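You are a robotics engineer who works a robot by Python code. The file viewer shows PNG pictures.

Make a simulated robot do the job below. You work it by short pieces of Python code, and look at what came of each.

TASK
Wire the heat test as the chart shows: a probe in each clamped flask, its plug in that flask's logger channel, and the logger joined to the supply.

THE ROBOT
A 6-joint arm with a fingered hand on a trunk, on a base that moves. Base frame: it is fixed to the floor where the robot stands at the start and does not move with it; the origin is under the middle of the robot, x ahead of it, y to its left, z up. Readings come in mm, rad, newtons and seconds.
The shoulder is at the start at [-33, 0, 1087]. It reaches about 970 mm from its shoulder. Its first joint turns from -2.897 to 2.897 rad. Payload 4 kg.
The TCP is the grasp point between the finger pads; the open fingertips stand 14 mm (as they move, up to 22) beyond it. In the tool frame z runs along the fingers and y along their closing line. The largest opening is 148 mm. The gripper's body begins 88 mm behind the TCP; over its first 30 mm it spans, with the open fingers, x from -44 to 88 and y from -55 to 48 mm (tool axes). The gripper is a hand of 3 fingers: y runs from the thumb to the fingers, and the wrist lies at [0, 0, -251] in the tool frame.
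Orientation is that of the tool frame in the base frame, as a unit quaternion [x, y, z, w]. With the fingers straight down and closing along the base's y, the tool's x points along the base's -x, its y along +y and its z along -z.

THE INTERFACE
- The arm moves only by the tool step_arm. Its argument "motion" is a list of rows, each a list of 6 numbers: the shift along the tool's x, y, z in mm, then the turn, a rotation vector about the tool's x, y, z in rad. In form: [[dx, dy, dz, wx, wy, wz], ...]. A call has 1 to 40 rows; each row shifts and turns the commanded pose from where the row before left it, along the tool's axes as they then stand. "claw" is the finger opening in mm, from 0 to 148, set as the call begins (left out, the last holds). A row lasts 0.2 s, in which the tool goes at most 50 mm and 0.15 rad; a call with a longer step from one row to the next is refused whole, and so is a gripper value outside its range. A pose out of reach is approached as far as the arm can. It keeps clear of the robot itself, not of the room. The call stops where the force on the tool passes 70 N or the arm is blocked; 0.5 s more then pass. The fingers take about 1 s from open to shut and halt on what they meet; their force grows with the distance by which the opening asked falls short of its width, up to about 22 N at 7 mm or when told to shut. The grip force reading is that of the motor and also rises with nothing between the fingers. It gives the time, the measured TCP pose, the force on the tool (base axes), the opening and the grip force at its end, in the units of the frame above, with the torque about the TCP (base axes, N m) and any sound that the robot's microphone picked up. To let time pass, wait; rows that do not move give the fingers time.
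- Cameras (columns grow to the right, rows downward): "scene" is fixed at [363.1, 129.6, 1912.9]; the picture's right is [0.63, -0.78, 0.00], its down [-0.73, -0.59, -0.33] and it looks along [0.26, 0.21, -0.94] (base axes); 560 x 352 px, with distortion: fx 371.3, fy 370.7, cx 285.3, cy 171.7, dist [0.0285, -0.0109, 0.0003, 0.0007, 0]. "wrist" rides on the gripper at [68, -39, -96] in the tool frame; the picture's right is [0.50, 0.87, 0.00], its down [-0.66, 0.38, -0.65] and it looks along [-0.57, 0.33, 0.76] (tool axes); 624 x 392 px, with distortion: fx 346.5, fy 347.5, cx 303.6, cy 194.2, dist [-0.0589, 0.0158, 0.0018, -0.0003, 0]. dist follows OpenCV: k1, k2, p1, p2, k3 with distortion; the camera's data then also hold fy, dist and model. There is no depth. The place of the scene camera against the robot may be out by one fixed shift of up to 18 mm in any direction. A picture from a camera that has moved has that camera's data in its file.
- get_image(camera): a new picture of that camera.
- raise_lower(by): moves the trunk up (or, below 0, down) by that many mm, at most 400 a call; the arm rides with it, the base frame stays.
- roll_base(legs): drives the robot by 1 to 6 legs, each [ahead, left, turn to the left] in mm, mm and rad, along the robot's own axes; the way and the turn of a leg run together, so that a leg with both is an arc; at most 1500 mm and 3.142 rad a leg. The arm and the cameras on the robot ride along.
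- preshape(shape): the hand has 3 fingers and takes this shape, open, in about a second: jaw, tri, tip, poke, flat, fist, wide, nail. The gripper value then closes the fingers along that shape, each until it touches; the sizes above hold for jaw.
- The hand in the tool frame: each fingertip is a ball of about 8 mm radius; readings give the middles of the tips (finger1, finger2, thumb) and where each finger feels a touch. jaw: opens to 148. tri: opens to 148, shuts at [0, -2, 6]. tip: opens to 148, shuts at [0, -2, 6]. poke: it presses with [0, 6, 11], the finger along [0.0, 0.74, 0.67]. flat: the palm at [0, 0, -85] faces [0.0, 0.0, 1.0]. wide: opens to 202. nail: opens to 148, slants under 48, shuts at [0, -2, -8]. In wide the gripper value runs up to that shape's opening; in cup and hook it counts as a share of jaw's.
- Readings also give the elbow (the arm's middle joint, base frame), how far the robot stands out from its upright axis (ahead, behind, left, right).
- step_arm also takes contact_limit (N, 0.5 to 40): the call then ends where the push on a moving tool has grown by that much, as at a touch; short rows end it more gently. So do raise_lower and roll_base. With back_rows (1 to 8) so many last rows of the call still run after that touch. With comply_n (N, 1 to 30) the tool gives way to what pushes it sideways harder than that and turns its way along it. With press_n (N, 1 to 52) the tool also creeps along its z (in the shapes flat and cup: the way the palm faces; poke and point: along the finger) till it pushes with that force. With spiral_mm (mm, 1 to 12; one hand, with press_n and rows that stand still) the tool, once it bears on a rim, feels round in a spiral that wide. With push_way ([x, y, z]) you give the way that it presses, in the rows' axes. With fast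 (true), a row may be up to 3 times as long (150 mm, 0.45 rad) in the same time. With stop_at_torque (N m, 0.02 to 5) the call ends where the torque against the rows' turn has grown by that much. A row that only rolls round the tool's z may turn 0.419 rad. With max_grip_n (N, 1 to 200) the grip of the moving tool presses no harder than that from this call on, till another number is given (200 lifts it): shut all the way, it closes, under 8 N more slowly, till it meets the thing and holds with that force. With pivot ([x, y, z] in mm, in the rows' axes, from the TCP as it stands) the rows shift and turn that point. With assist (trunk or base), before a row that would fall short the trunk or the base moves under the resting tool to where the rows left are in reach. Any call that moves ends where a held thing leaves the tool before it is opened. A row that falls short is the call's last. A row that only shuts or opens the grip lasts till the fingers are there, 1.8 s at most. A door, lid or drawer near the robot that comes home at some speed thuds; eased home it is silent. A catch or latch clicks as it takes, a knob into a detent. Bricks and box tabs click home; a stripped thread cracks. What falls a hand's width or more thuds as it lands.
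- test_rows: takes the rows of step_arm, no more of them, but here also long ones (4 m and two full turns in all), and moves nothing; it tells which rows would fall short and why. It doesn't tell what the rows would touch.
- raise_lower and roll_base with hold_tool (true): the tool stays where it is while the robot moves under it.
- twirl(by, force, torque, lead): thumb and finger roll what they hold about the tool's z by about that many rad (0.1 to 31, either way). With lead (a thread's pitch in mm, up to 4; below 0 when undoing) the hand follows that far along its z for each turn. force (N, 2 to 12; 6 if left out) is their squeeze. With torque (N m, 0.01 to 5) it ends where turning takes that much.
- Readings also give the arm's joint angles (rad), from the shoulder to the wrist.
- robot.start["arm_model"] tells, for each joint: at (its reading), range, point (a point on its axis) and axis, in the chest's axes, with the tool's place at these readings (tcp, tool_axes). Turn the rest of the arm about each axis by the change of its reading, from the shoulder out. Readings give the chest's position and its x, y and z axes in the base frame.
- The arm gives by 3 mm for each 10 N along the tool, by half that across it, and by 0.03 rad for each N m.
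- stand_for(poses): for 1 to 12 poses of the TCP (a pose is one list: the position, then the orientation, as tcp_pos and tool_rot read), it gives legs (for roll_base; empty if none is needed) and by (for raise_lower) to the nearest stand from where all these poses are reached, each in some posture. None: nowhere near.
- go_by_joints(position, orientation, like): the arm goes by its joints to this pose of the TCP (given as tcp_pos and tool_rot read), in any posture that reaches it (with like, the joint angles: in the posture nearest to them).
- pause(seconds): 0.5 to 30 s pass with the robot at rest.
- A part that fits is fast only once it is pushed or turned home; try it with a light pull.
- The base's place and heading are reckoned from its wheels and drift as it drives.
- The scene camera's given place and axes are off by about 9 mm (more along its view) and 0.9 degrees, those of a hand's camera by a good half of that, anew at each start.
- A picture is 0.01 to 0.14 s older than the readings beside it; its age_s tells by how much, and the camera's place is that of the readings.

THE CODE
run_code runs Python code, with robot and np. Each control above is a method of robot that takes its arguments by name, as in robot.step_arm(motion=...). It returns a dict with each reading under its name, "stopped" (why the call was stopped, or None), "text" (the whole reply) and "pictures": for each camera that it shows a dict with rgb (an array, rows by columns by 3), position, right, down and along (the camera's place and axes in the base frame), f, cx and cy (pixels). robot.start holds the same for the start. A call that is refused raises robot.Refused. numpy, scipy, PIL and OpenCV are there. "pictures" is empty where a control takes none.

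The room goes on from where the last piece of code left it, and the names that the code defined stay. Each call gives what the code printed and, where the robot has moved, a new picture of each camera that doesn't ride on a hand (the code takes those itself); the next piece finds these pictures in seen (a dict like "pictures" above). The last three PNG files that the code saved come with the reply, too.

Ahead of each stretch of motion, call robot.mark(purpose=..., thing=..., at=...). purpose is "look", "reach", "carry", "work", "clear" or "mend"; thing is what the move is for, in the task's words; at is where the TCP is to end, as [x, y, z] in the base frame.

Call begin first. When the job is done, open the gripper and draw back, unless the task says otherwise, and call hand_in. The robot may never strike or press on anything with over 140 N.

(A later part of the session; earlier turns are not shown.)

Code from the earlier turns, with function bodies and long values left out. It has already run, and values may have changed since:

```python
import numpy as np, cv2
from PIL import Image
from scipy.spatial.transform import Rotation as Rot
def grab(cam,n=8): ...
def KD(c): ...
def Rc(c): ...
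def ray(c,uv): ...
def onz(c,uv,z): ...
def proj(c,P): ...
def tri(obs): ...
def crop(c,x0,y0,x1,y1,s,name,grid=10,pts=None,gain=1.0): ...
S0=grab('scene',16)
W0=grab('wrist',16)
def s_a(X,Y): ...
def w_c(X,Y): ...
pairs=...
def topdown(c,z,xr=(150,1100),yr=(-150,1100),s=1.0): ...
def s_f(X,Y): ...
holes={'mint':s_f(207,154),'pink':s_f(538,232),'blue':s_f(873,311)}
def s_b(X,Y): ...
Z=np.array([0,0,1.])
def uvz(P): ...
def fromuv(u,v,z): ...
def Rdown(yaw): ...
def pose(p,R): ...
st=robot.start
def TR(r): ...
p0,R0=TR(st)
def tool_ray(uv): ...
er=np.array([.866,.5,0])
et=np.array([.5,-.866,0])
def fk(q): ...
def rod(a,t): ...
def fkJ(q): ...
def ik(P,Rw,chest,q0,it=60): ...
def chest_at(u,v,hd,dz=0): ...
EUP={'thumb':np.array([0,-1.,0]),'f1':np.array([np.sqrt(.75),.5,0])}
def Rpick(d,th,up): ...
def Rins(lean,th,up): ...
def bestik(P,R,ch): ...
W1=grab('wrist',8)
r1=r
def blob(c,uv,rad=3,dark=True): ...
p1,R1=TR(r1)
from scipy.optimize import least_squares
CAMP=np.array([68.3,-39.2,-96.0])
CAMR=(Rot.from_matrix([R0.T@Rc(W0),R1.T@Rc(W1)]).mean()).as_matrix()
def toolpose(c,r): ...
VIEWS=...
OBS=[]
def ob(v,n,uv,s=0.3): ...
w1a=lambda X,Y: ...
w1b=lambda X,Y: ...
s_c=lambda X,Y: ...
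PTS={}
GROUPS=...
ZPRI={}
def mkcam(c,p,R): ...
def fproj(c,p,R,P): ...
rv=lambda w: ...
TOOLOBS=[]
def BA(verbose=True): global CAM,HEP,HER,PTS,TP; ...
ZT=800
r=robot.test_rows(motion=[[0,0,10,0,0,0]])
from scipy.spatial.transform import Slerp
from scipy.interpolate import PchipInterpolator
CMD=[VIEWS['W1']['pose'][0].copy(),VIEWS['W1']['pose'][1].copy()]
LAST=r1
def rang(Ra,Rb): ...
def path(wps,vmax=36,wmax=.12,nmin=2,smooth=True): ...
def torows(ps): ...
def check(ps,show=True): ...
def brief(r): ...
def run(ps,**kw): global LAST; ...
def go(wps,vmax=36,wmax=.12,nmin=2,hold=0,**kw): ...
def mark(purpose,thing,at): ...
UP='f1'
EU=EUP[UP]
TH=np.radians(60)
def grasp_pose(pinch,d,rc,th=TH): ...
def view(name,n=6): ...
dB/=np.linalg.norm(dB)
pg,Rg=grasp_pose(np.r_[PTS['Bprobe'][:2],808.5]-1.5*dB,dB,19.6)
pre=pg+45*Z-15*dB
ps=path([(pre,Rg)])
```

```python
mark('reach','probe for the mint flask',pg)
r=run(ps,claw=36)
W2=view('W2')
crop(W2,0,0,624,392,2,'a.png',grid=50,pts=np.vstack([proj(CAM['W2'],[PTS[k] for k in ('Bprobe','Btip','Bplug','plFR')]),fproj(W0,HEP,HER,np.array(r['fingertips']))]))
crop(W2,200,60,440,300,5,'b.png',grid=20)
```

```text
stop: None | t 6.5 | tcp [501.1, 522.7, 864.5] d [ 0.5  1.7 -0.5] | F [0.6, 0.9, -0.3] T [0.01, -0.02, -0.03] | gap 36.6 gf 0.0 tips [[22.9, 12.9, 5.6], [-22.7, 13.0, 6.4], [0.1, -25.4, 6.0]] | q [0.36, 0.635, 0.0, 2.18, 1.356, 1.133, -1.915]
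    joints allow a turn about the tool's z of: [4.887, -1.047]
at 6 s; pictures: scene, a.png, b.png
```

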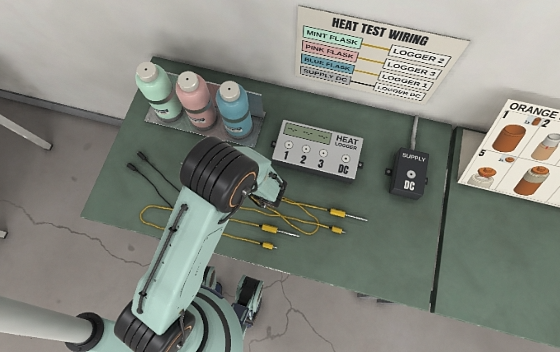

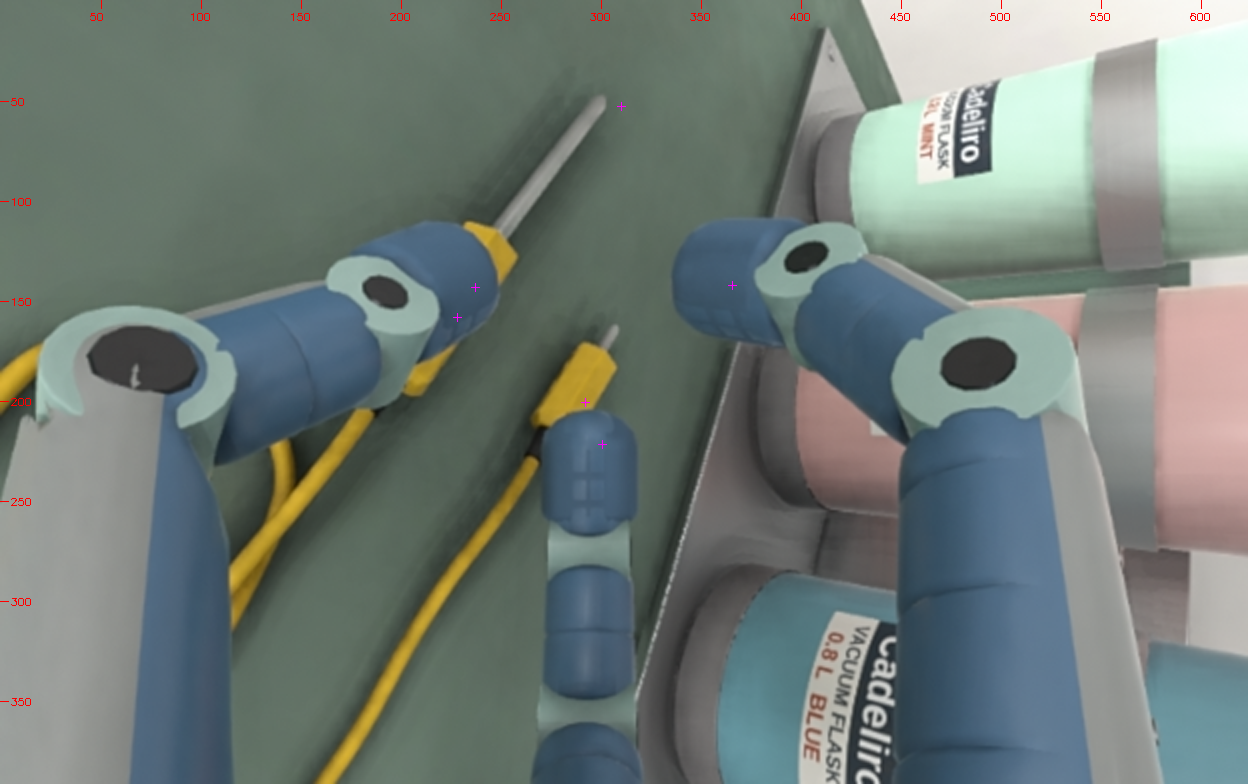

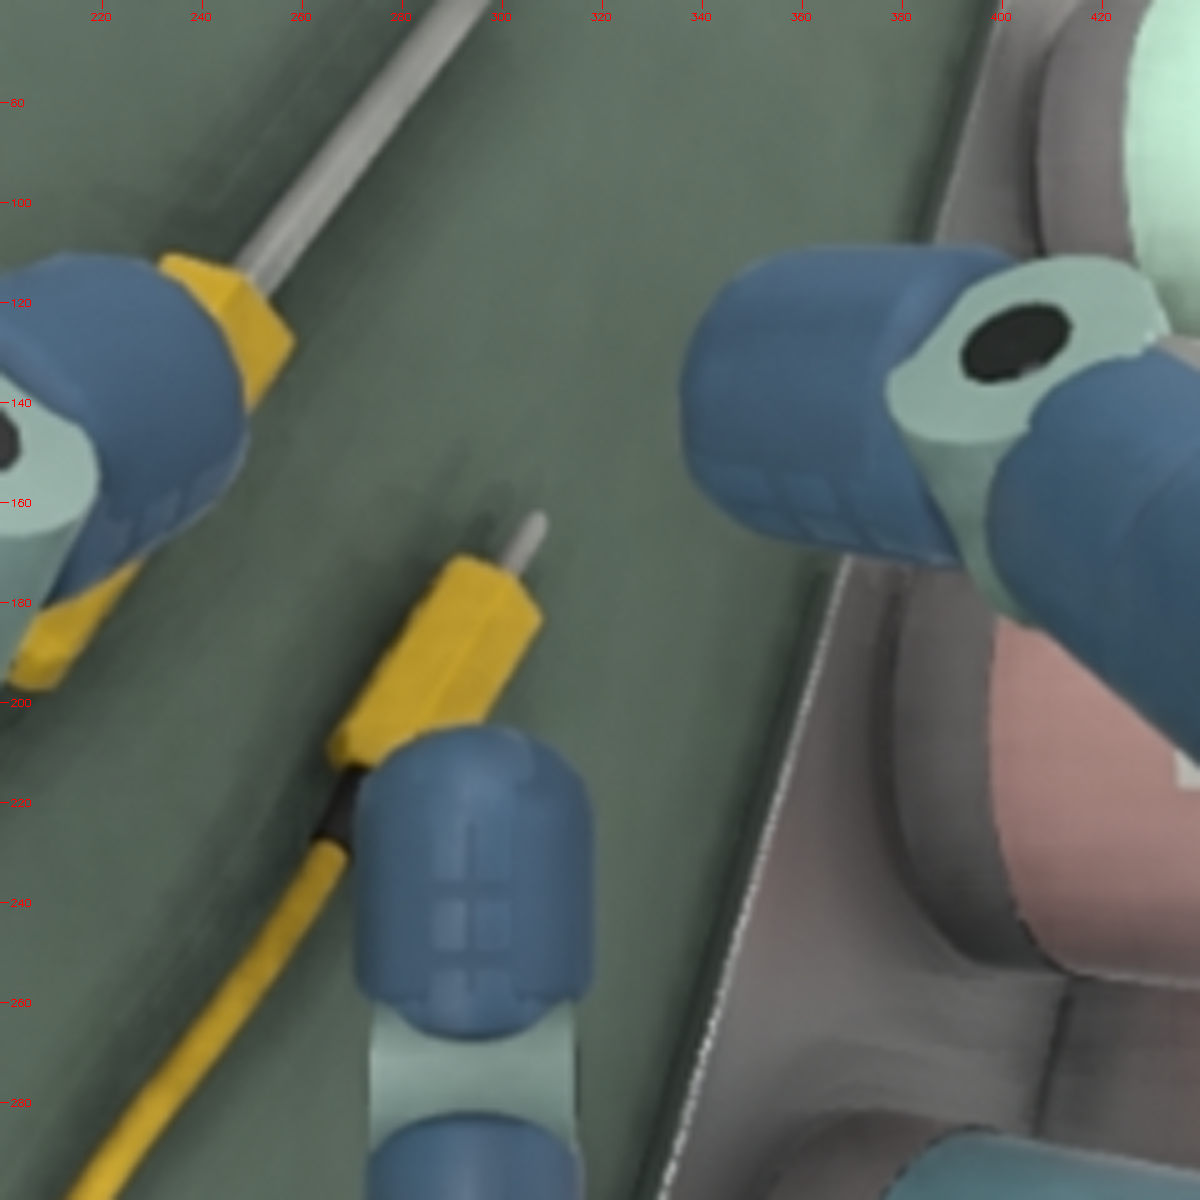

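```python
crop(W2,220,10,460,140,6,'a.png',grid=20)
crop(W2,240,190,360,392,6,'b.png',grid=10)
crop(W1,250,130,500,260,6,'c.png',grid=20)
```

```text
at 6 s; pictures: a.png, b.png, c.png
```

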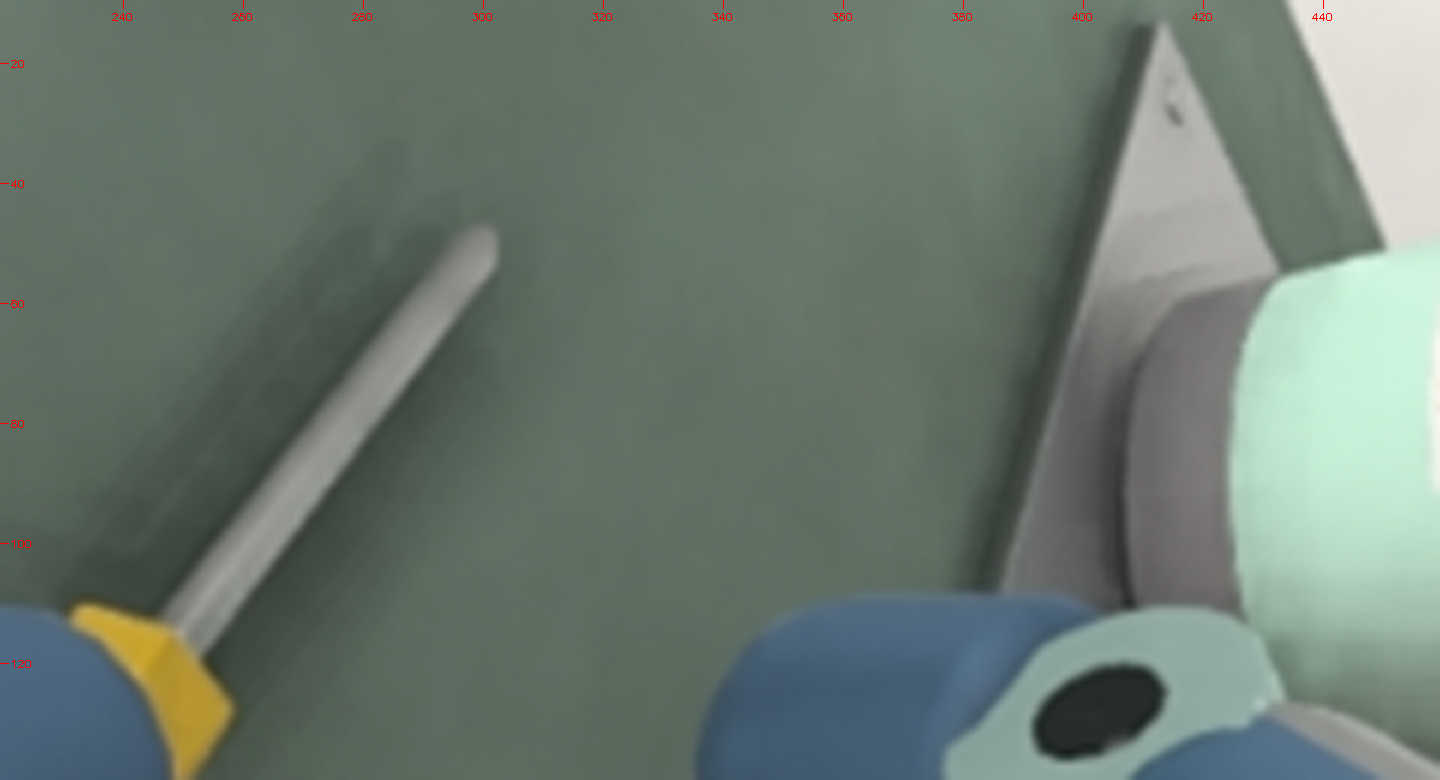

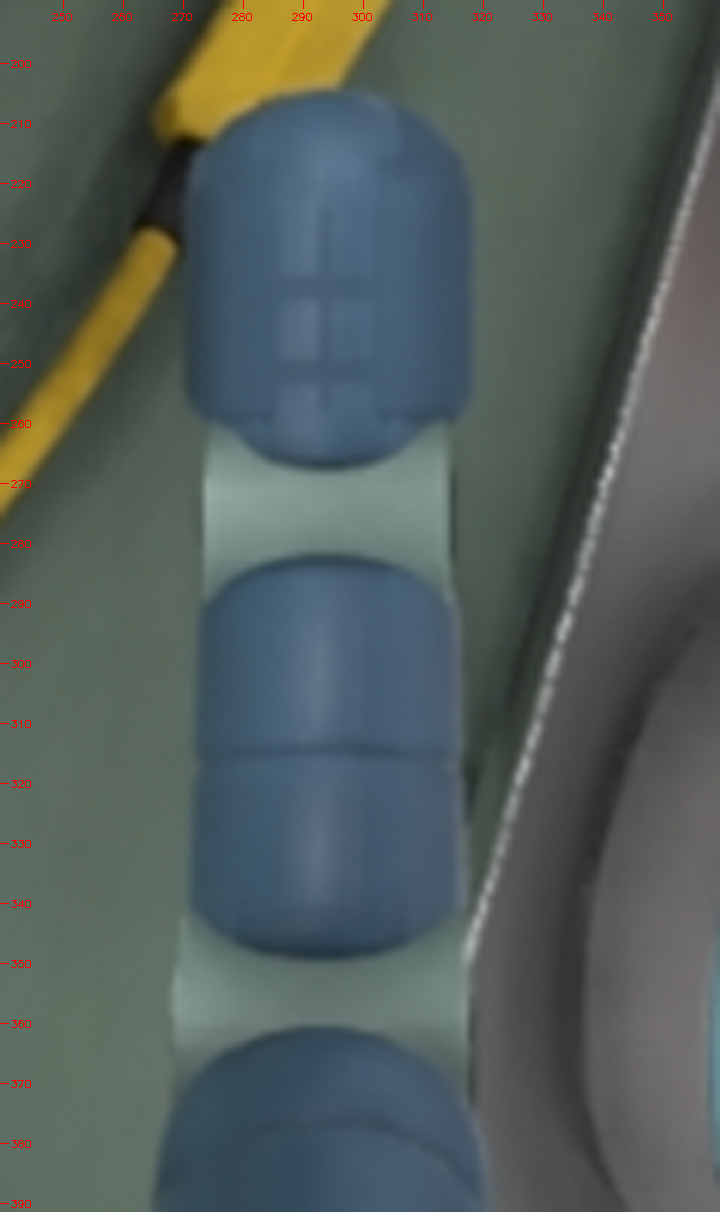

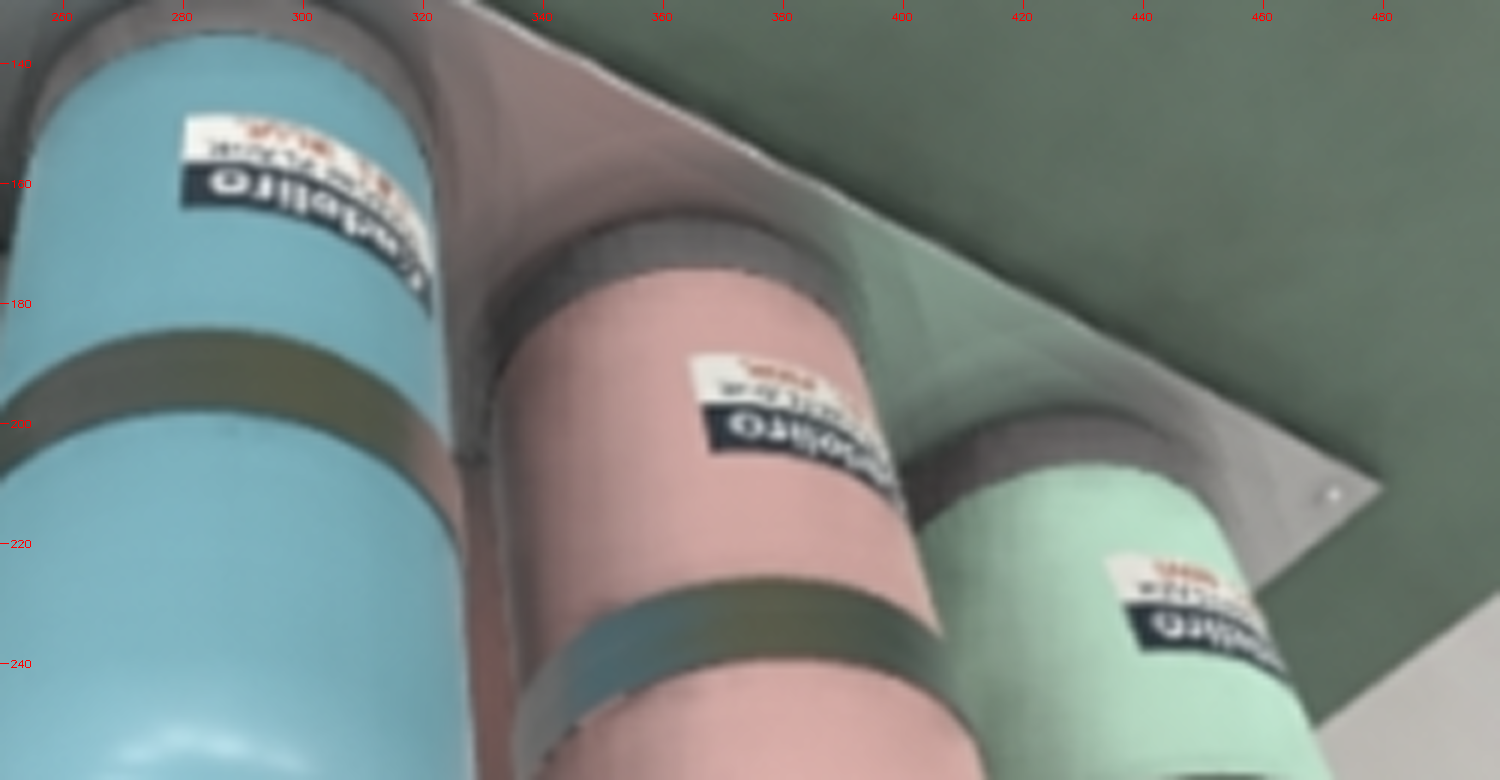

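```python
ob('W2','Btip',(301.8,47.5),.8); ob('W2','plFL',(415.2,26.7),.8)
ob('W2','plC',(413.3,12.8),.7); ob('W1','plC',(480.2,210.7),.5); ob('S','plC',s_f(195,568),.8)
ob('W2','Bplugtip',(308.1,162.3),.8); ob('W1','Bplugtip',w1a(623,893),.6); ob('S','Bplugtip',s_b(830,140),.7)
ob('W2','Bboot',(265.7,229.1),1.); ob('W1','Bboot',w1a(377,630),.7)
ob('W2','Bplug',(286.7,192.1),1.5)
ob('W2','ml1',(495.5,85),.6); ob('W1','ml1',(439.7,237.8),.4); ob('W2','ml2',(458.5,91),.7); ob('W1','ml2',(433.8,222),.5)
def darkc(c,uv,rad,thr=60):
    g=c['f64'].max(2); ys,xs=np.mgrid[:g.shape[0],:g.shape[1]]; m=((g<thr)&((xs-uv[0])**2+(ys-uv[1])**2<rad**2)).astype(np.uint8)
    cs=max(cv2.findContours(m,cv2.RETR_EXTERNAL,cv2.CHAIN_APPROX_NONE)[0],key=len); M=cv2.moments(cv2.convexHull(cs)); return np.array([M['m10']/M['m00'],M['m01']/M['m00']])
KN=[(darkc(W2,(403,128),16),darkc(W2,(192,145.5),16)),(darkc(W2,(489,181),23),darkc(W2,(71,179.5),30)),(darkc(W0,(547,78),20),darkc(W0,(25,79),22))]
print(KN)
def trayh(uv,hp,hR):
    K,D=KD(W0); n=cv2.undistortPoints(np.array([[uv]],float),K,D)[0,0]; d=hR@np.array([n[0],n[1],1]); return hp,d/np.linalg.norm(d)
nm=np.array([.5,np.sqrt(.75),0]); MIR=np.eye(3)-2*np.outer(nm,nm)
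def knuck(hp,hR):
    out=[]
    for a,b in KN:
        o1,d1=trayh(a,hp,hR); o2,d2=trayh(b,hp,hR); o2=MIR@o2; d2=MIR@d2
        n=np.cross(d1,d2); gap=(o2-o1)@n/np.linalg.norm(n); t=np.linalg.lstsq(np.c_[d1,-d2],o2-o1,rcond=None)[0]
        out.append((gap,o1+t[0]*d1))
    return out
def toolres(hp,hR):
    out=[]
    for uv,t in [((293.7,245),133),((293.3,315),120),((292.8,380),112),((295.7,300),185)]:
        o,d=trayh(uv,hp,hR); out.append((o+t*d)@nm/.4)
    for a,b in KN:
        o1,d1=trayh(a,hp,hR); o2,d2=trayh(b,hp,hR)
        P1=o1+d1*(8.7-o1@et)/(d1@et); o2=MIR@o2; d2=MIR@d2; P2=o2+d2*(8.7-o2@et)/(d2@et)
        out+=list((P1-P2)/1.0)
    return np.array(out)
import inspect
_old=TOOLOBS
def BA(verbose=True,show=None):
    global HEP,HER,CAM,PTS,TP
    names=sorted({o[1] for o in OBS}); vs=[v for v in VIEWS if any(o[0]==v for o in OBS)]
    for n in names:
        if n not in PTS:
            o=[(CAM.get(v,VIEWS[v]['c']),uv) for v,m,uv,s in OBS if m==n]
            PTS[n]=tri(o)[0] if len(o)>1 else onz(o[0][0],o[0][1],805)
    x0=np.r_[np.zeros(6+6*len(vs)),np.concatenate([PTS[n] for n in names])]
    byv={v:[o for o in OBS if o[0]==v] for v in vs}
    def unpack(x):
        hp=CAMP+x[:3]; hR=CAMR@rv(x[3:6]/1000); cams={};tp={}
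        for i,v in enumerate(vs):
            d=x[6+6*i:12+6*i]; V_=VIEWS[v]
            if V_['kind']=='scene': cams[v]=(V_['c']['position']+d[:3],rv(d[3:]/1000)@Rc(V_['c']))
            else:
                p,R=V_['pose']; p=p+d[:3]; R=rv(d[3:]/1000)@R; cams[v]=(p+R@hp,R@hR); tp[v]=(p,R)
        return hp,hR,cams,dict(zip(names,x[6+6*len(vs):].reshape(-1,3))),tp
    def res(x):
        hp,hR,cams,P,tp=unpack(x); out=[x[:3]/3.5,x[3:6]/6,toolres(hp,hR)]
        for i,v in enumerate(vs):
            d=x[6+6*i:12+6*i]; V_=VIEWS[v]
            s=[15,15,15,12,12,15] if V_['kind']=='scene' else ([10,10,1.5,2,2,12] if V_.get('odo') else [.8,.8,.8,2,2,2])
            out.append(d/np.array(s))
            uv=fproj(V_['c'],*cams[v],np.array([P[o[1]] for o in byv[v]])); out.append(((uv-np.array([o[2] for o in byv[v]]))/np.array([o[3] for o in byv[v]])[:,None]).ravel())
        for g,s in GROUPS:
            z=np.array([P[n][2] for n in g if n in P]); out.append((z-z.mean())/s)
        for n,(z,s) in ZPRI.items(): out.append([(P[n][2]-z)/s])
        return np.concatenate(out)
    sol=least_squares(res,x0,loss='soft_l1',f_scale=2); HEP,HER,cams,P,TP=unpack(sol.x); PTS.update(P)
    for v in VIEWS:
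        if v in cams: CAM[v]=mkcam(VIEWS[v]['c'],*cams[v])
        elif VIEWS[v]['kind']=='wrist': p,R=VIEWS[v]['pose']; CAM[v]=mkcam(VIEWS[v]['c'],p+R@HEP,R@HER)
    if verbose:
        cov=np.linalg.inv(sol.jac.T@sol.jac); sd=np.sqrt(np.diag(cov))
        print('cost',round(sol.cost,1),'HE',sol.x[:6].round(1),'sd',sd[:6].round(1),'tool',toolres(HEP,HER).round(1))
        for i,v in enumerate(vs): print(v,sol.x[6+6*i:12+6*i].round(1))
        for j,n in enumerate(names):
            if show is None or n in show: print(n,P[n].round(1),uvz(P[n]).round(1),'sd',sd[6+6*len(vs)+3*j:][:3].round(1),'err',max(np.linalg.norm(proj(CAM[v],P[n])-uv) for v,m,uv,s in OBS if m==n).round(1))
GROUPS+= [(['Bplug','Bplugtip','Bboot'],1.),(['Bprobe','Btip'],1.5)]
BA()
for a,b in KN:
    o1,d1=trayh(a,HEP,HER);P1=o1+d1*(8.7-o1@et)/(d1@et); print(P1@er,P1[2])
```

```text
[(array([402.63888889, 128.10521886]), array([194.18241042, 145.78067318])), (array([488.4890873 , 181.75967262]), array([ 88.05286344, 190.77679883])), (array([546.98753388,  78.02872629]), array([25.25909962, 79.4683908 ]))]
cost 31.1 HE [-0.9  4.   1.4 -2.1  4.5  5.9] sd [2.2 1.3 2.6 3.2 2.8 2.7] tool [-0.4  0.1  0.5 -1.2  4.9  2.8  3.9  1.2  0.7  1.2 -0.6 -0.3 -0.1]
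S [ -1.7 -14.   -0.2  -7.7   4.8  -8. ]
W0 [ 1.9  1.3 -0.4  0.4 -0.1 -0.9]
W1 [ 0.  -0.   0.1 -0.3 -0.6 -0.1]
W2 [-0.   0.   0.  -0.1  0.2  0.2]
Aplug [447.4 249.  804.4] [510.3  41.5 804.4] sd [2.5 2.8 3.5] err 0.1
Aplugtip [460.3 223.3 802.1] [511.4  12.7 802.1] sd [2.6 3.1 5. ] err 0.0
Aprobe [489.  276.3 806.7] [559.5  49.1 806.7] sd [2.5 2.8 3.9] err 0.2
Atip [527.8 191.8 805.2] [559.8 -43.8 805.2] sd [2.9 3.  4.9] err 0.2
Bboot [546.3 541.  804.6] [721.2 266.4 804.6] sd [2.3 2.5 3.4] err 0.4
Bplug [541.4 566.5 804.3] [727.3 291.6 804.3] sd [2.2 2.7 3.4] err 1.8
Bplugtip [536.9 593.6 804.8] [734.5 318.1 804.8] sd [2.2 2.8 3.4] err 0.2
Bprobe [495.6 541.2 806.6] [675.2 287.6 806.6] sd [2.1 2.7 3.8] err 0.2
Btip [476.1 631.1 806.4] [694.6 377.4 806.4] sd [2.  3.4 3.7] err 0.4
Cplug [612.8 116.7 804.4] [ 606.1 -147.4  804.4] sd [3.2 3.  3.5] err 0.1
Cplugtip [624.1  91.3 803. ] [ 605.9 -175.2  803. ] sd [3.6 3.1 5. ] err 0.4
Cprobe [655.7 145.3 806.7] [ 657.  -139.1  806.7] sd [3.4 2.9 3.9] err 0.1
Ctip [694.   61.3 805.3] [ 657.1 -231.4  805.3] sd [4.1 3.3 4.9] err 0.0
L1 [723.2 389.1 852.6] [819.4  54.9 852.6] sd [3.  2.1 3.2] err 0.2
L2 [745.5 338.8 852.6] [ 8.189e+02 -1.000e-01  8.526e+02] sd [3.1 2.1 3.2] err 0.1
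L3 [768.  288.6 852.3] [818.6 -55.2 852.3] sd [3.3 2.2 3.2] err 0.1
LDC [796.5 224.5 852.4] [ 817.9 -125.3  852.4] sd [3.6 2.4 3.2] err 0.0
SDC [878.8  42.1 850.9] [ 817.4 -325.4  850.9] sd [4.4 3.4 3.3] err 0.0
blue [ 689.   570.4 1033.7] [ 863.3  234.1 1033.7] sd [2.6 3.1 2.8] err 0.0
lcd1 [741.5 426.  852.4] [851.3  80.9 852.4] sd [3.1 2.2 3.2] err 0.4
lcd2 [777.6 441.8 852.2] [890.8  80.3 852.2] sd [3.4 2.3 3.2] err 2.2
mint [ 591.7  788.8 1033.7] [ 865.1  473.2 1033.7] sd [2.4 4.2 2.8] err 0.0
ml1 [569.9 748.5 884. ] [828.6 445.5 884. ] sd [2.2 3.4 2.9] err 0.1
ml2 [569.6 749.1 854.6] [828.6 446.2 854.6] sd [2.3 3.7 3.1] err 0.0
pink [ 640.5  679.8 1033.7] [ 864.4  353.7 1033.7] sd [2.3 3.6 2.8] err 0.0
plC [508.  826.1 804.8] [804.4 541.7 804.8] sd [2.2 4.9 3.8] err 0.1
plFL [520.5 820.4 805. ] [813.4 531.4 805. ] sd [2.3 4.6 3.6] err 0.3
plFR [664.8 493.  804.9] [809.2 173.6 804.9] sd [2.8 2.5 3.6] err 0.7
screwL [712.6 441.  803.2] [831.2 106.5 803.2] sd [5.1 2.8 9.1] err 0.2
screwS [867.3  99.3 798.6] [ 830.6 -268.5  798.6] sd [4.6 3.2 3.9] err 0.0
40.61333010684436 -11.760570815964684
51.56667169359642 -41.95420522210772
75.03850133905556 -17.96445338213377
at 6 s; pictures: none, as the robot has not moved
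```

```python
def darkc(c,uv,thr=52):
    m=(c['f64'].max(2)<thr).astype(np.uint8); m=cv2.morphologyEx(m,cv2.MORPH_OPEN,np.ones((3,3),np.uint8)); n,lab=cv2.connectedComponents(m); m=(lab==lab[int(uv[1]),int(uv[0])]).astype(np.uint8)
    cs=max(cv2.findContours(m,cv2.RETR_EXTERNAL,cv2.CHAIN_APPROX_NONE)[0],key=len); M=cv2.moments(cv2.convexHull(cs)); return np.array([M['m10']/M['m00'],M['m01']/M['m00']]),M['m00']
print(darkc(W2,(192,145)),darkc(W2,(80,175),65),darkc(W2,(403,128)),darkc(W2,(489,181)))
KN[0]=(KN[0][0],np.array([192.2,145.5])); KN[1]=(KN[1][0],np.array([71,179.3]))
BA(show=('Bprobe','Btip','Bplug','L1','mint','plC'))
for a,b in KN:
    o1,d1=trayh(a,HEP,HER);P1=o1+d1*(8.7-o1@et)/(d1@et); print(P1@er,P1[2])
print(fproj(W0,HEP,HER,np.array(LAST['fingertips'])))
crop(W2,130,90,470,290,4,'a.png',grid=20,pts=fproj(W0,HEP,HER,np.array(LAST['fingertips'])),gain=1.3)
```

```text
(array([311.5, 195.5]), 243593.0) (array([ 71.6815019 , 179.74898254]), 1269.5) (array([402.44139194, 128.30311355]), 182.0) (array([311.5, 195.5]), 243593.0)
cost 30.9 HE [-1.8  4.8  2.3 -2.5  3.5  4.6] sd [2.2 1.3 2.7 3.2 2.8 2.7] tool [-0.1  0.5  0.9 -0.9  4.6  2.7  3.9 -1.8 -1.  -0.1 -0.4 -0.2 -0. ]
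S [ -2.2 -12.8  -0.4  -8.4   3.4  -7.5]
W0 [ 1.5  1.2 -0.2  0.7 -0.1 -1. ]
W1 [ 0.1 -0.1  0.  -0.3 -0.4 -0.1]
W2 [-0.1  0.1  0.1 -0.1  0.1  0.2]
Bplug [542.4 567.3 803.3] [728.6 291.9 803.3] sd [2.3 2.7 3.5] err 1.7
Bprobe [496.6 542.1 805.4] [676.4 287.9 805.4] sd [2.1 2.7 3.9] err 0.2
Btip [477.1 631.9 805.2] [695.8 377.8 805.2] sd [2.  3.5 3.7] err 0.4
L1 [724.4 390.  851.5] [820.9  55.2 851.5] sd [3.  2.2 3.3] err 0.1
mint [ 592.3  790.  1032.6] [ 866.2  474.  1032.6] sd [2.4 4.2 2.9] err 0.0
plC [508.9 827.2 803.3] [805.7 542.4 803.3] sd [2.3 4.9 3.8] err 0.1
40.11294384592527 -12.430541614887915
50.901653271497196 -42.03484095950372
73.89072714872685 -18.447817939405198
[[359.82296261 137.87177034]
 [294.13150144 220.36928319]
 [226.86790221 139.36185324]]
at 6 s; pictures: a.png
```

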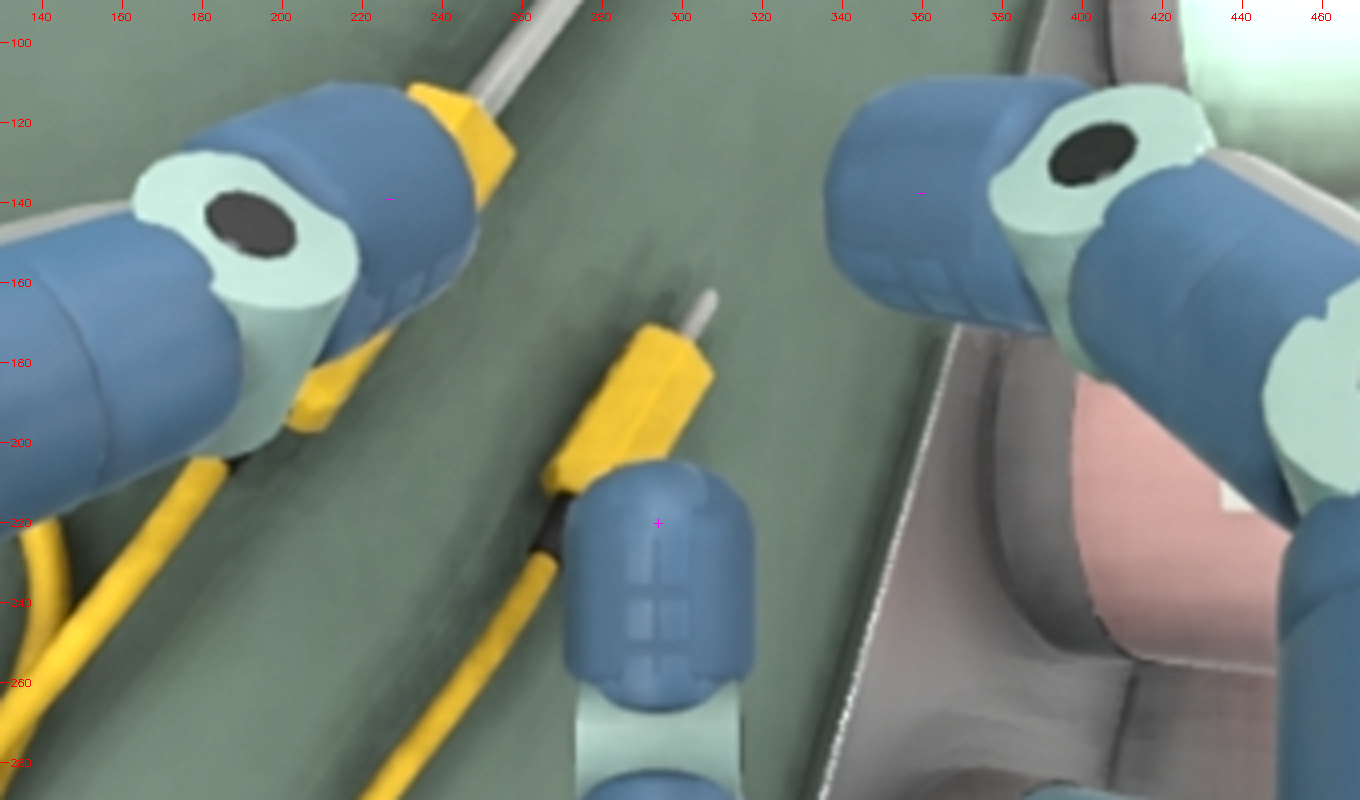

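```python
KN=KN[2:]
BA(show=('Bprobe','Btip','Bplug','L1','mint','plC'))
ZT=PTS['Bprobe'][2]-8
dB=PTS['Btip']-PTS['Bprobe']; dB[2]=0; dB/=np.linalg.norm(dB); print(dB)
TH=np.radians(52)
pg,Rg=grasp_pose(np.r_[PTS['Bprobe'][:2],ZT+8]-3*dB,dB,19.6,TH)
r=go([(pg+14*Z,Rg)],vmax=14,wmax=.05)
W3=view('W3')
crop(W3,100,0,500,300,3,'a.png',grid=20,pts=proj(CAM['W3'],[PTS[k] for k in ('Bprobe','Btip','Bplug','Bplugtip','plC')]))
```

```text
cost 14.7 HE [ 0.2  3.4  0.2 -2.5  4.5  4. ] sd [2.2 1.3 2.6 3.2 2.8 2.8] tool [-0.1  0.4  0.9 -0.7 -0.5 -0.3  0.4]
S [ -3.  -14.6   1.6  -8.4   3.8  -6.7]
W0 [ 2.5  0.7 -0.3  0.6 -0.1 -1.3]
W1 [-0.   0.   0.  -0.2 -0.4 -0.2]
W2 [-0.  -0.   0.  -0.1  0.2  0.3]
Bplug [540.7 565.6 805.3] [726.3 291.1 805.3] sd [2.2 2.7 3.4] err 1.8
Bprobe [495.  540.3 807.5] [674.2 287.  807.5] sd [2.1 2.7 3.8] err 0.2
Btip [475.3 630.1 807.4] [693.5 376.9 807.4] sd [2.  3.4 3.6] err 0.4
L1 [722.9 388.4 853.6] [818.8  54.4 853.6] sd [2.9 2.1 3.2] err 0.1
mint [ 590.5  788.2 1034.7] [ 863.8  473.1 1034.7] sd [2.4 4.2 2.8] err 0.0
plC [507.1 825.4 805.6] [803.2 541.5 805.6] sd [2.2 4.9 3.8] err 0.1
[-0.21357827  0.97692595  0.        ]
rows 3 margin 0.38 jump 0.06 err 0.0 min|j5| 0.97 [ 0.27  0.64  0.    2.19  1.41  0.97 -1.91]
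stop: None | t 7.5 | tcp [496.6, 538.8, 834.2] d [1.3 0.2 1.3] | F [1.0, -0.4, 0.3] T [0.04, 0.03, 0.04] | gap 36.2 gf 0.0 tips [[22.9, 12.9, 5.6], [-22.7, 13.0, 6.4], [0.1, -25.4, 6.0]] | q [0.265, 0.635, 0.0, 2.19, 1.408, 0.967, -1.901]
    joints allow a turn about the tool's z of: [4.887, -1.047]
at 7 s; pictures: scene, a.png
```

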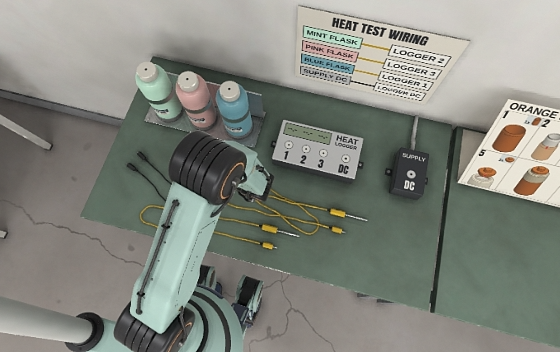

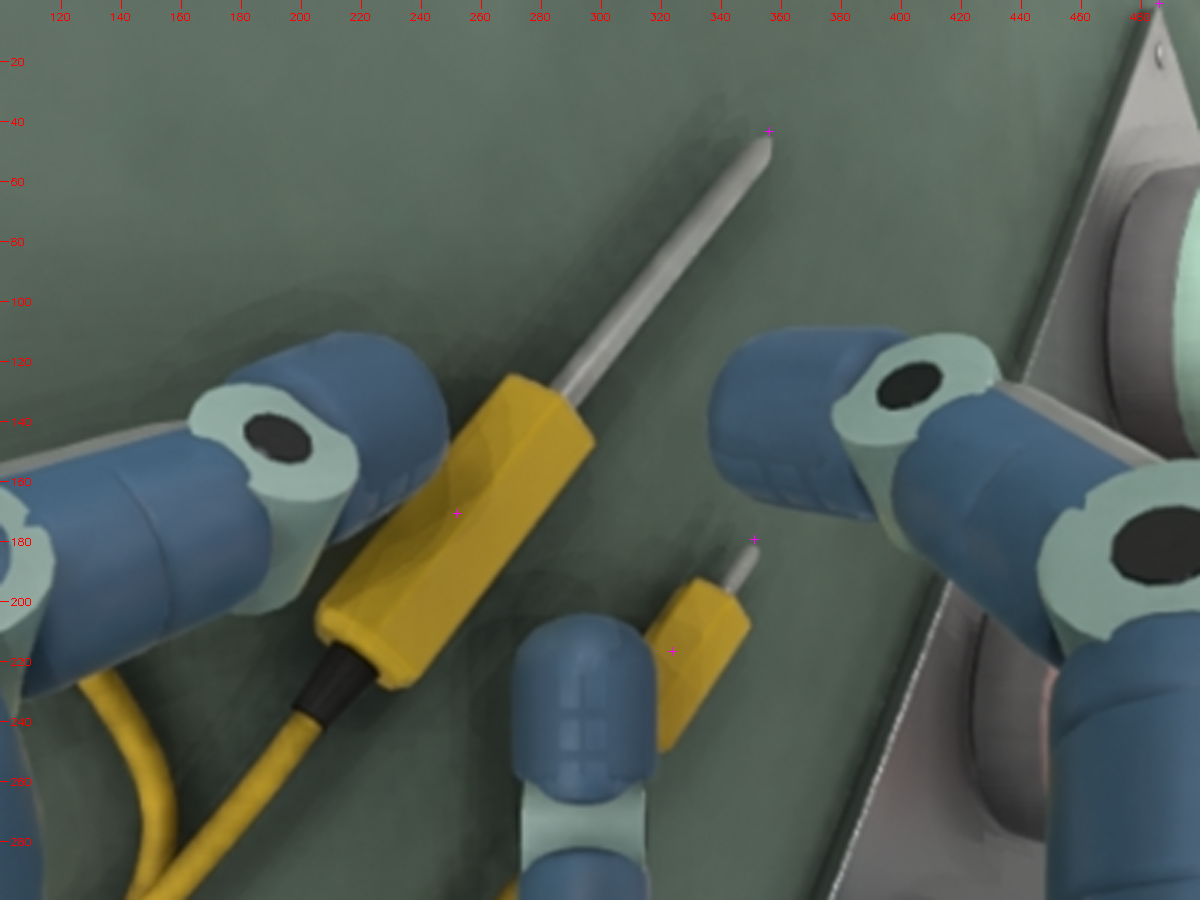

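```python
DIM={'probe':dict(L=45,AF=16,pin=65,pd=5),'plug':dict(L=30,AF=14,pin=12,pd=4),'dc':dict(L=30,AF=14,pin=12,pd=5)}
def wire(C,d,up,dim):
    d=np.array(d,float);d/=np.linalg.norm(d); e1=np.cross(up,d); e1/=np.linalg.norm(e1); e2=np.cross(d,e1); R_=dim['AF']/np.sqrt(3); segs=[]
    ring=[R_*(np.cos(a)*e1+np.sin(a)*e2) for a in np.arange(7)*np.pi/3]; f=C+d*dim['L']/2; b=C-d*dim['L']/2
    for i in range(6): segs+=[(f+ring[i],f+ring[i+1]),(b+ring[i],b+ring[i+1]),(f+ring[i],b+ring[i])]
    segs.append((b,f+d*dim['pin'])); return segs
def overlay(c,segs,box,s,name,pts=None,gain=1.2):
    x0,y0,x1,y1=box; crop(c,x0,y0,x1,y1,s,name,grid=20 if s<7 else 10,pts=pts,gain=gain); a=np.array(Image.open(name))
    for A,B in segs:
        uv=(proj(c,[A,B])-[x0-.5,y0-.5])*s*16; cv2.line(a,tuple(map(int,uv[0])),tuple(map(int,uv[1])),(255,0,0),1,cv2.LINE_AA,4)
    Image.fromarray(a).save(name)
ob('W3','Btip',(356.3,45.3),.8); ob('W3','Bplugtip',(351.5,181.3),.8); ob('W3','plC',(485.7,1.3),.8); ob('W3','plFL',(486,17.5),.8)
BA(show=('Bprobe','Btip','Bplug','L1','mint','plC'))
overlay(CAM['W3'],wire(PTS['Bprobe'],dB,Z,DIM['probe'])+wire(PTS['Bplug'],PTS['Bplugtip']-PTS['Bplug'],Z,DIM['plug']),(180,30,380,270),5,'a.png')
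p,R=TP['W3']; print(R.T@(PTS['Bprobe']-p), (np.array(LAST['fingertips'])@R.T+p-PTS['Bprobe'])@np.array([dB,np.cross(Z,dB),Z]).T)
```

```text
cost 15.3 HE [ 0.5  3.3  0.1 -2.5  4.4  4. ] sd [2.  1.2 2.5 3.1 2.8 2.8] tool [-0.1  0.4  0.9 -0.8 -0.5 -0.3  0.4]
S [ -3.1 -15.    0.8  -8.1   3.7  -6.6]
W0 [ 2.9  1.  -0.3  0.5 -0.1 -1.2]
W1 [ 0.   0.1  0.  -0.2 -0.4 -0.2]
W2 [ 0.4 -0.1  0.1 -0.3 -0.   0.5]
W3 [-0.4  0.1 -0.   0.3  0.1 -0.2]
Bplug [540.5 564.9 806.1] [725.9 290.6 806.1] sd [2.1 2.4 3.2] err 1.9
Bprobe [494.8 539.7 808.2] [673.8 286.5 808.2] sd [2.  2.5 3.6] err 0.2
Btip [475.3 629.2 808.1] [693.1 376.  808.1] sd [1.9 3.2 3.4] err 0.5
L1 [722.5 388.  854. ] [818.3  54.2 854. ] sd [2.8 2.  3. ] err 0.1
mint [ 590.2  787.5 1035. ] [ 863.2  472.5 1035. ] sd [2.2 3.8 2.7] err 0.0
plC [506.9 824.9 805.7] [802.9 541.1 805.7] sd [2.1 4.4 3.4] err 0.2
[-16.15143102 -10.52479285  17.03997658] [[ 19.06451009  -0.82619177  42.90070059]
 [ -4.64234516 -23.65620248  11.32878862]
 [ -4.5820084   20.9983398   12.05557156]]
at 7 s; pictures: a.png
```

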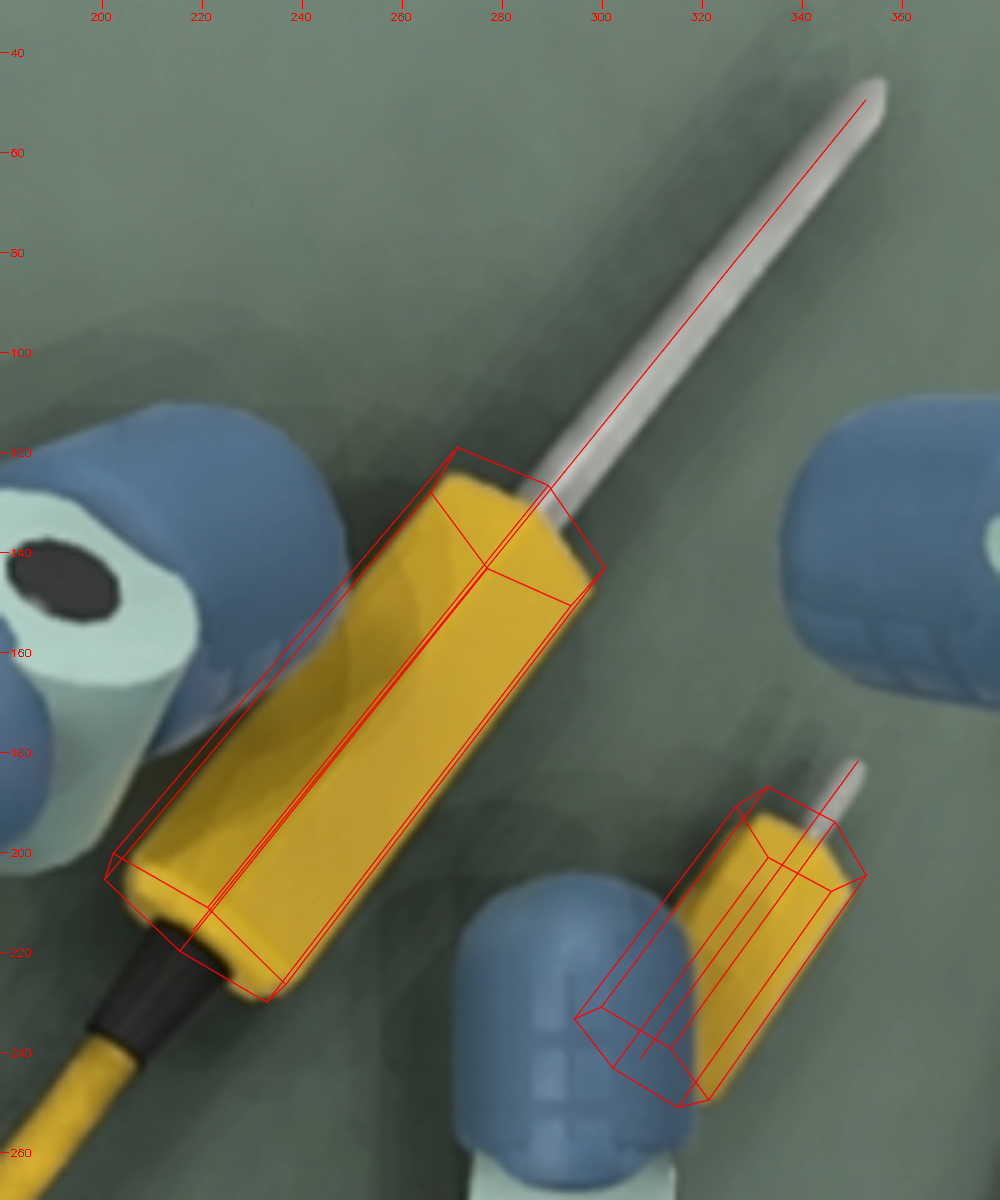

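```python
lat=np.cross(Z,dB)
r=go([(CMD[0]+1.0*lat-6*Z,None),(CMD[0]+1.0*lat-19*Z,None)],vmax=3,contact_limit=4,claw=32)
W4=view('W4')
overlay(CAM['W4'],wire(PTS['Bprobe'],dB,Z,DIM['probe']),(150,30,450,280),4,'a.png')
p,R=VIEWS['W4']['pose']; print((np.array(LAST['fingertips'])@R.T+p-PTS['Bprobe'])@np.array([dB,np.cross(Z,dB),Z]).T)
```

```text
rows 9 margin 0.38 jump 0.01 err 0.0 min|j5| 0.96 [ 0.27  0.69  0.    2.18  1.44  0.96 -1.95]
stop: stopped in row 7: the force on the tool changed by as much as was asked; the commanded pose now lies on the row's line, as far along as the tool got | t 9.4 | tcp [493.1, 539.8, 821.9] d [0. 0. 0.] | F [0.3, -0.4, 2.1] T [0.01, 0.03, 0.02] | gap 30.9 gf 0.1 tips [[20.0, 12.6, 5.2], [-21.1, 12.3, 6.3], [-0.5, -22.1, 5.7]] | q [0.265, 0.667, 0.0, 2.185, 1.426, 0.963, -1.93]
    touch: [-, -, [-5.1, -25.5, 14.8]]
    joints allow a turn about the tool's z of: [4.887, -1.047]
    stopped in row 7: the force on the tool changed by as much as was asked; the commanded pose now lies on the row's line, as far along as the tool got
[[ 18.45426981   0.10400863  28.72518492]
 [ -2.69923599 -20.08978903  -0.17550242]
 [ -2.73724995  19.99914524   0.80220102]]
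at 9 s; pictures: scene, a.png
```

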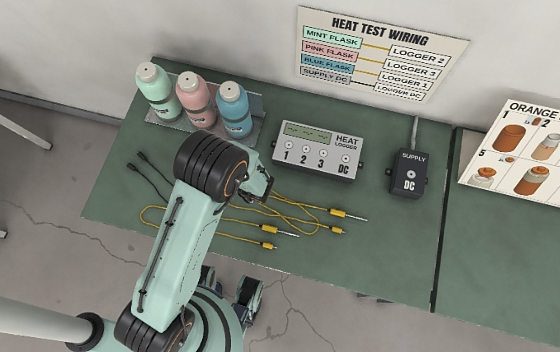

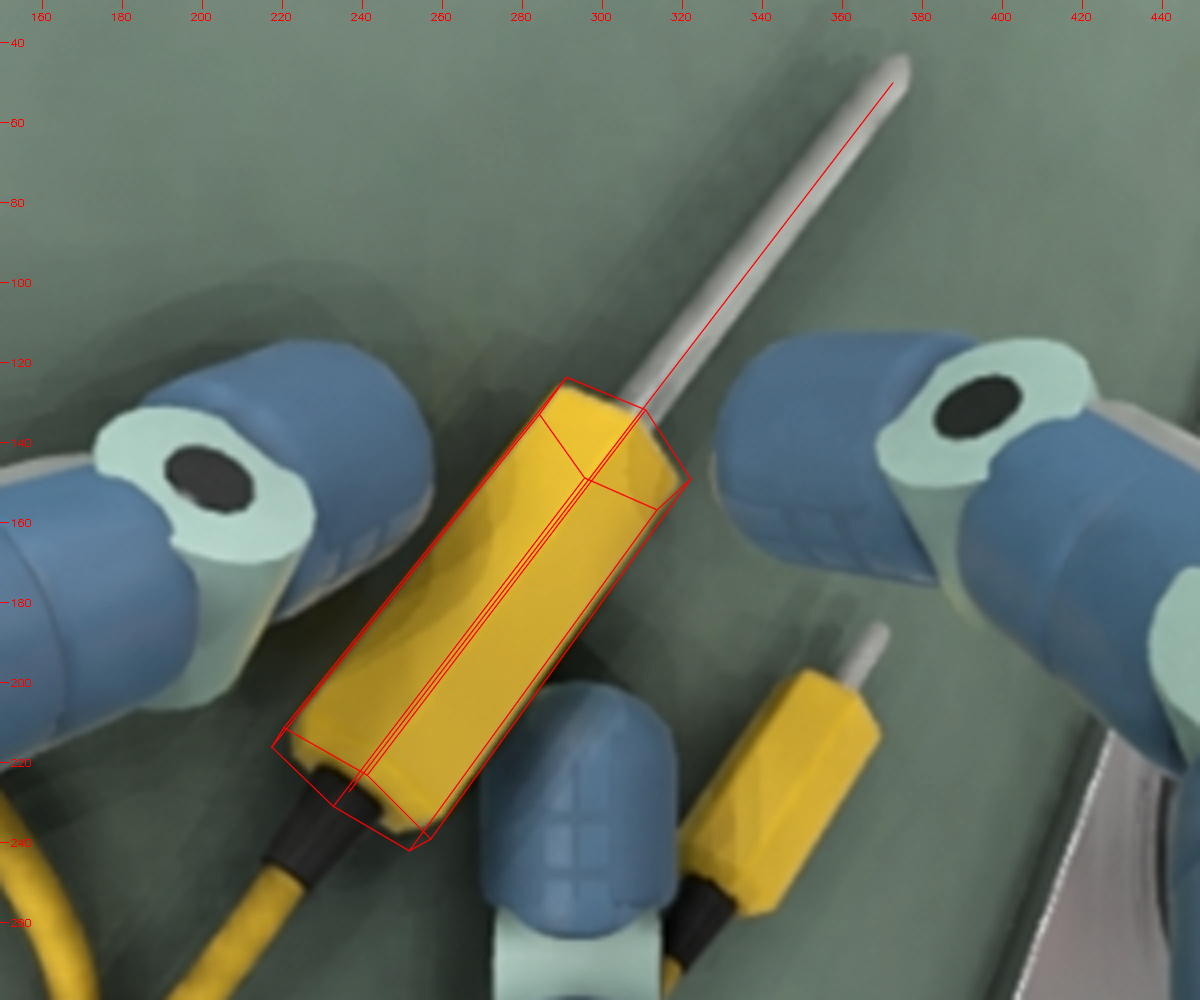

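```python
DIM['probe']=dict(L=44,AF=15,pin=70,pd=5); DIM['plug']=dict(L=28,AF=13,pin=13,pd=4)
c0=CMD[0].copy(); R_=CMD[1].copy()
r=run([(c0-1.2*Z,R_),(c0-2.0*Z,R_),(c0-2.0*Z,R_),(c0-2.0*Z,R_),(c0-2.0*Z,R_),(c0-2.0*Z,R_)],claw=0,max_grip_n=12)
W5=view('W5')
overlay(CAM['W5'],wire(PTS['Bprobe'],dB,Z,DIM['probe']),(150,30,450,280),4,'a.png',pts=fproj(W0,HEP,HER,np.array(LAST['fingertips'])))
p,R=VIEWS['W5']['pose']; print((np.array(LAST['fingertips'])@R.T+p-PTS['Bprobe'])@np.array([dB,np.cross(Z,dB),Z]).T)
```

```text
stop: None | t 11.1 | tcp [493.4, 538.6, 821.3] d [ 0.3 -1.2  1.4] | F [1.1, 0.2, 4.2] T [0.04, 0.01, -0.03] | gap 13.7 gf 11.0 tips [[4.0, 2.0, 3.9], [-10.9, 7.7, 4.9], [0.2, -13.4, 3.3]] | q [0.265, 0.67, 0.0, 2.183, 1.428, 0.963, -1.934]
    mean force: [0.02, 0.2, 1.14]
    touch: [[0.9, 2.1, 11.5], [-10.8, 2.8, 10.0], [-4.5, -11.2, 6.5]]
    joints allow a turn about the tool's z of: [4.887, -1.047]
[[  4.37855347   1.37216357  14.15053055]
 [ -1.0287749  -10.98557876   5.57457555]
 [ -2.8232169   12.84031094   5.86946181]]
at 11 s; pictures: scene, a.png
```

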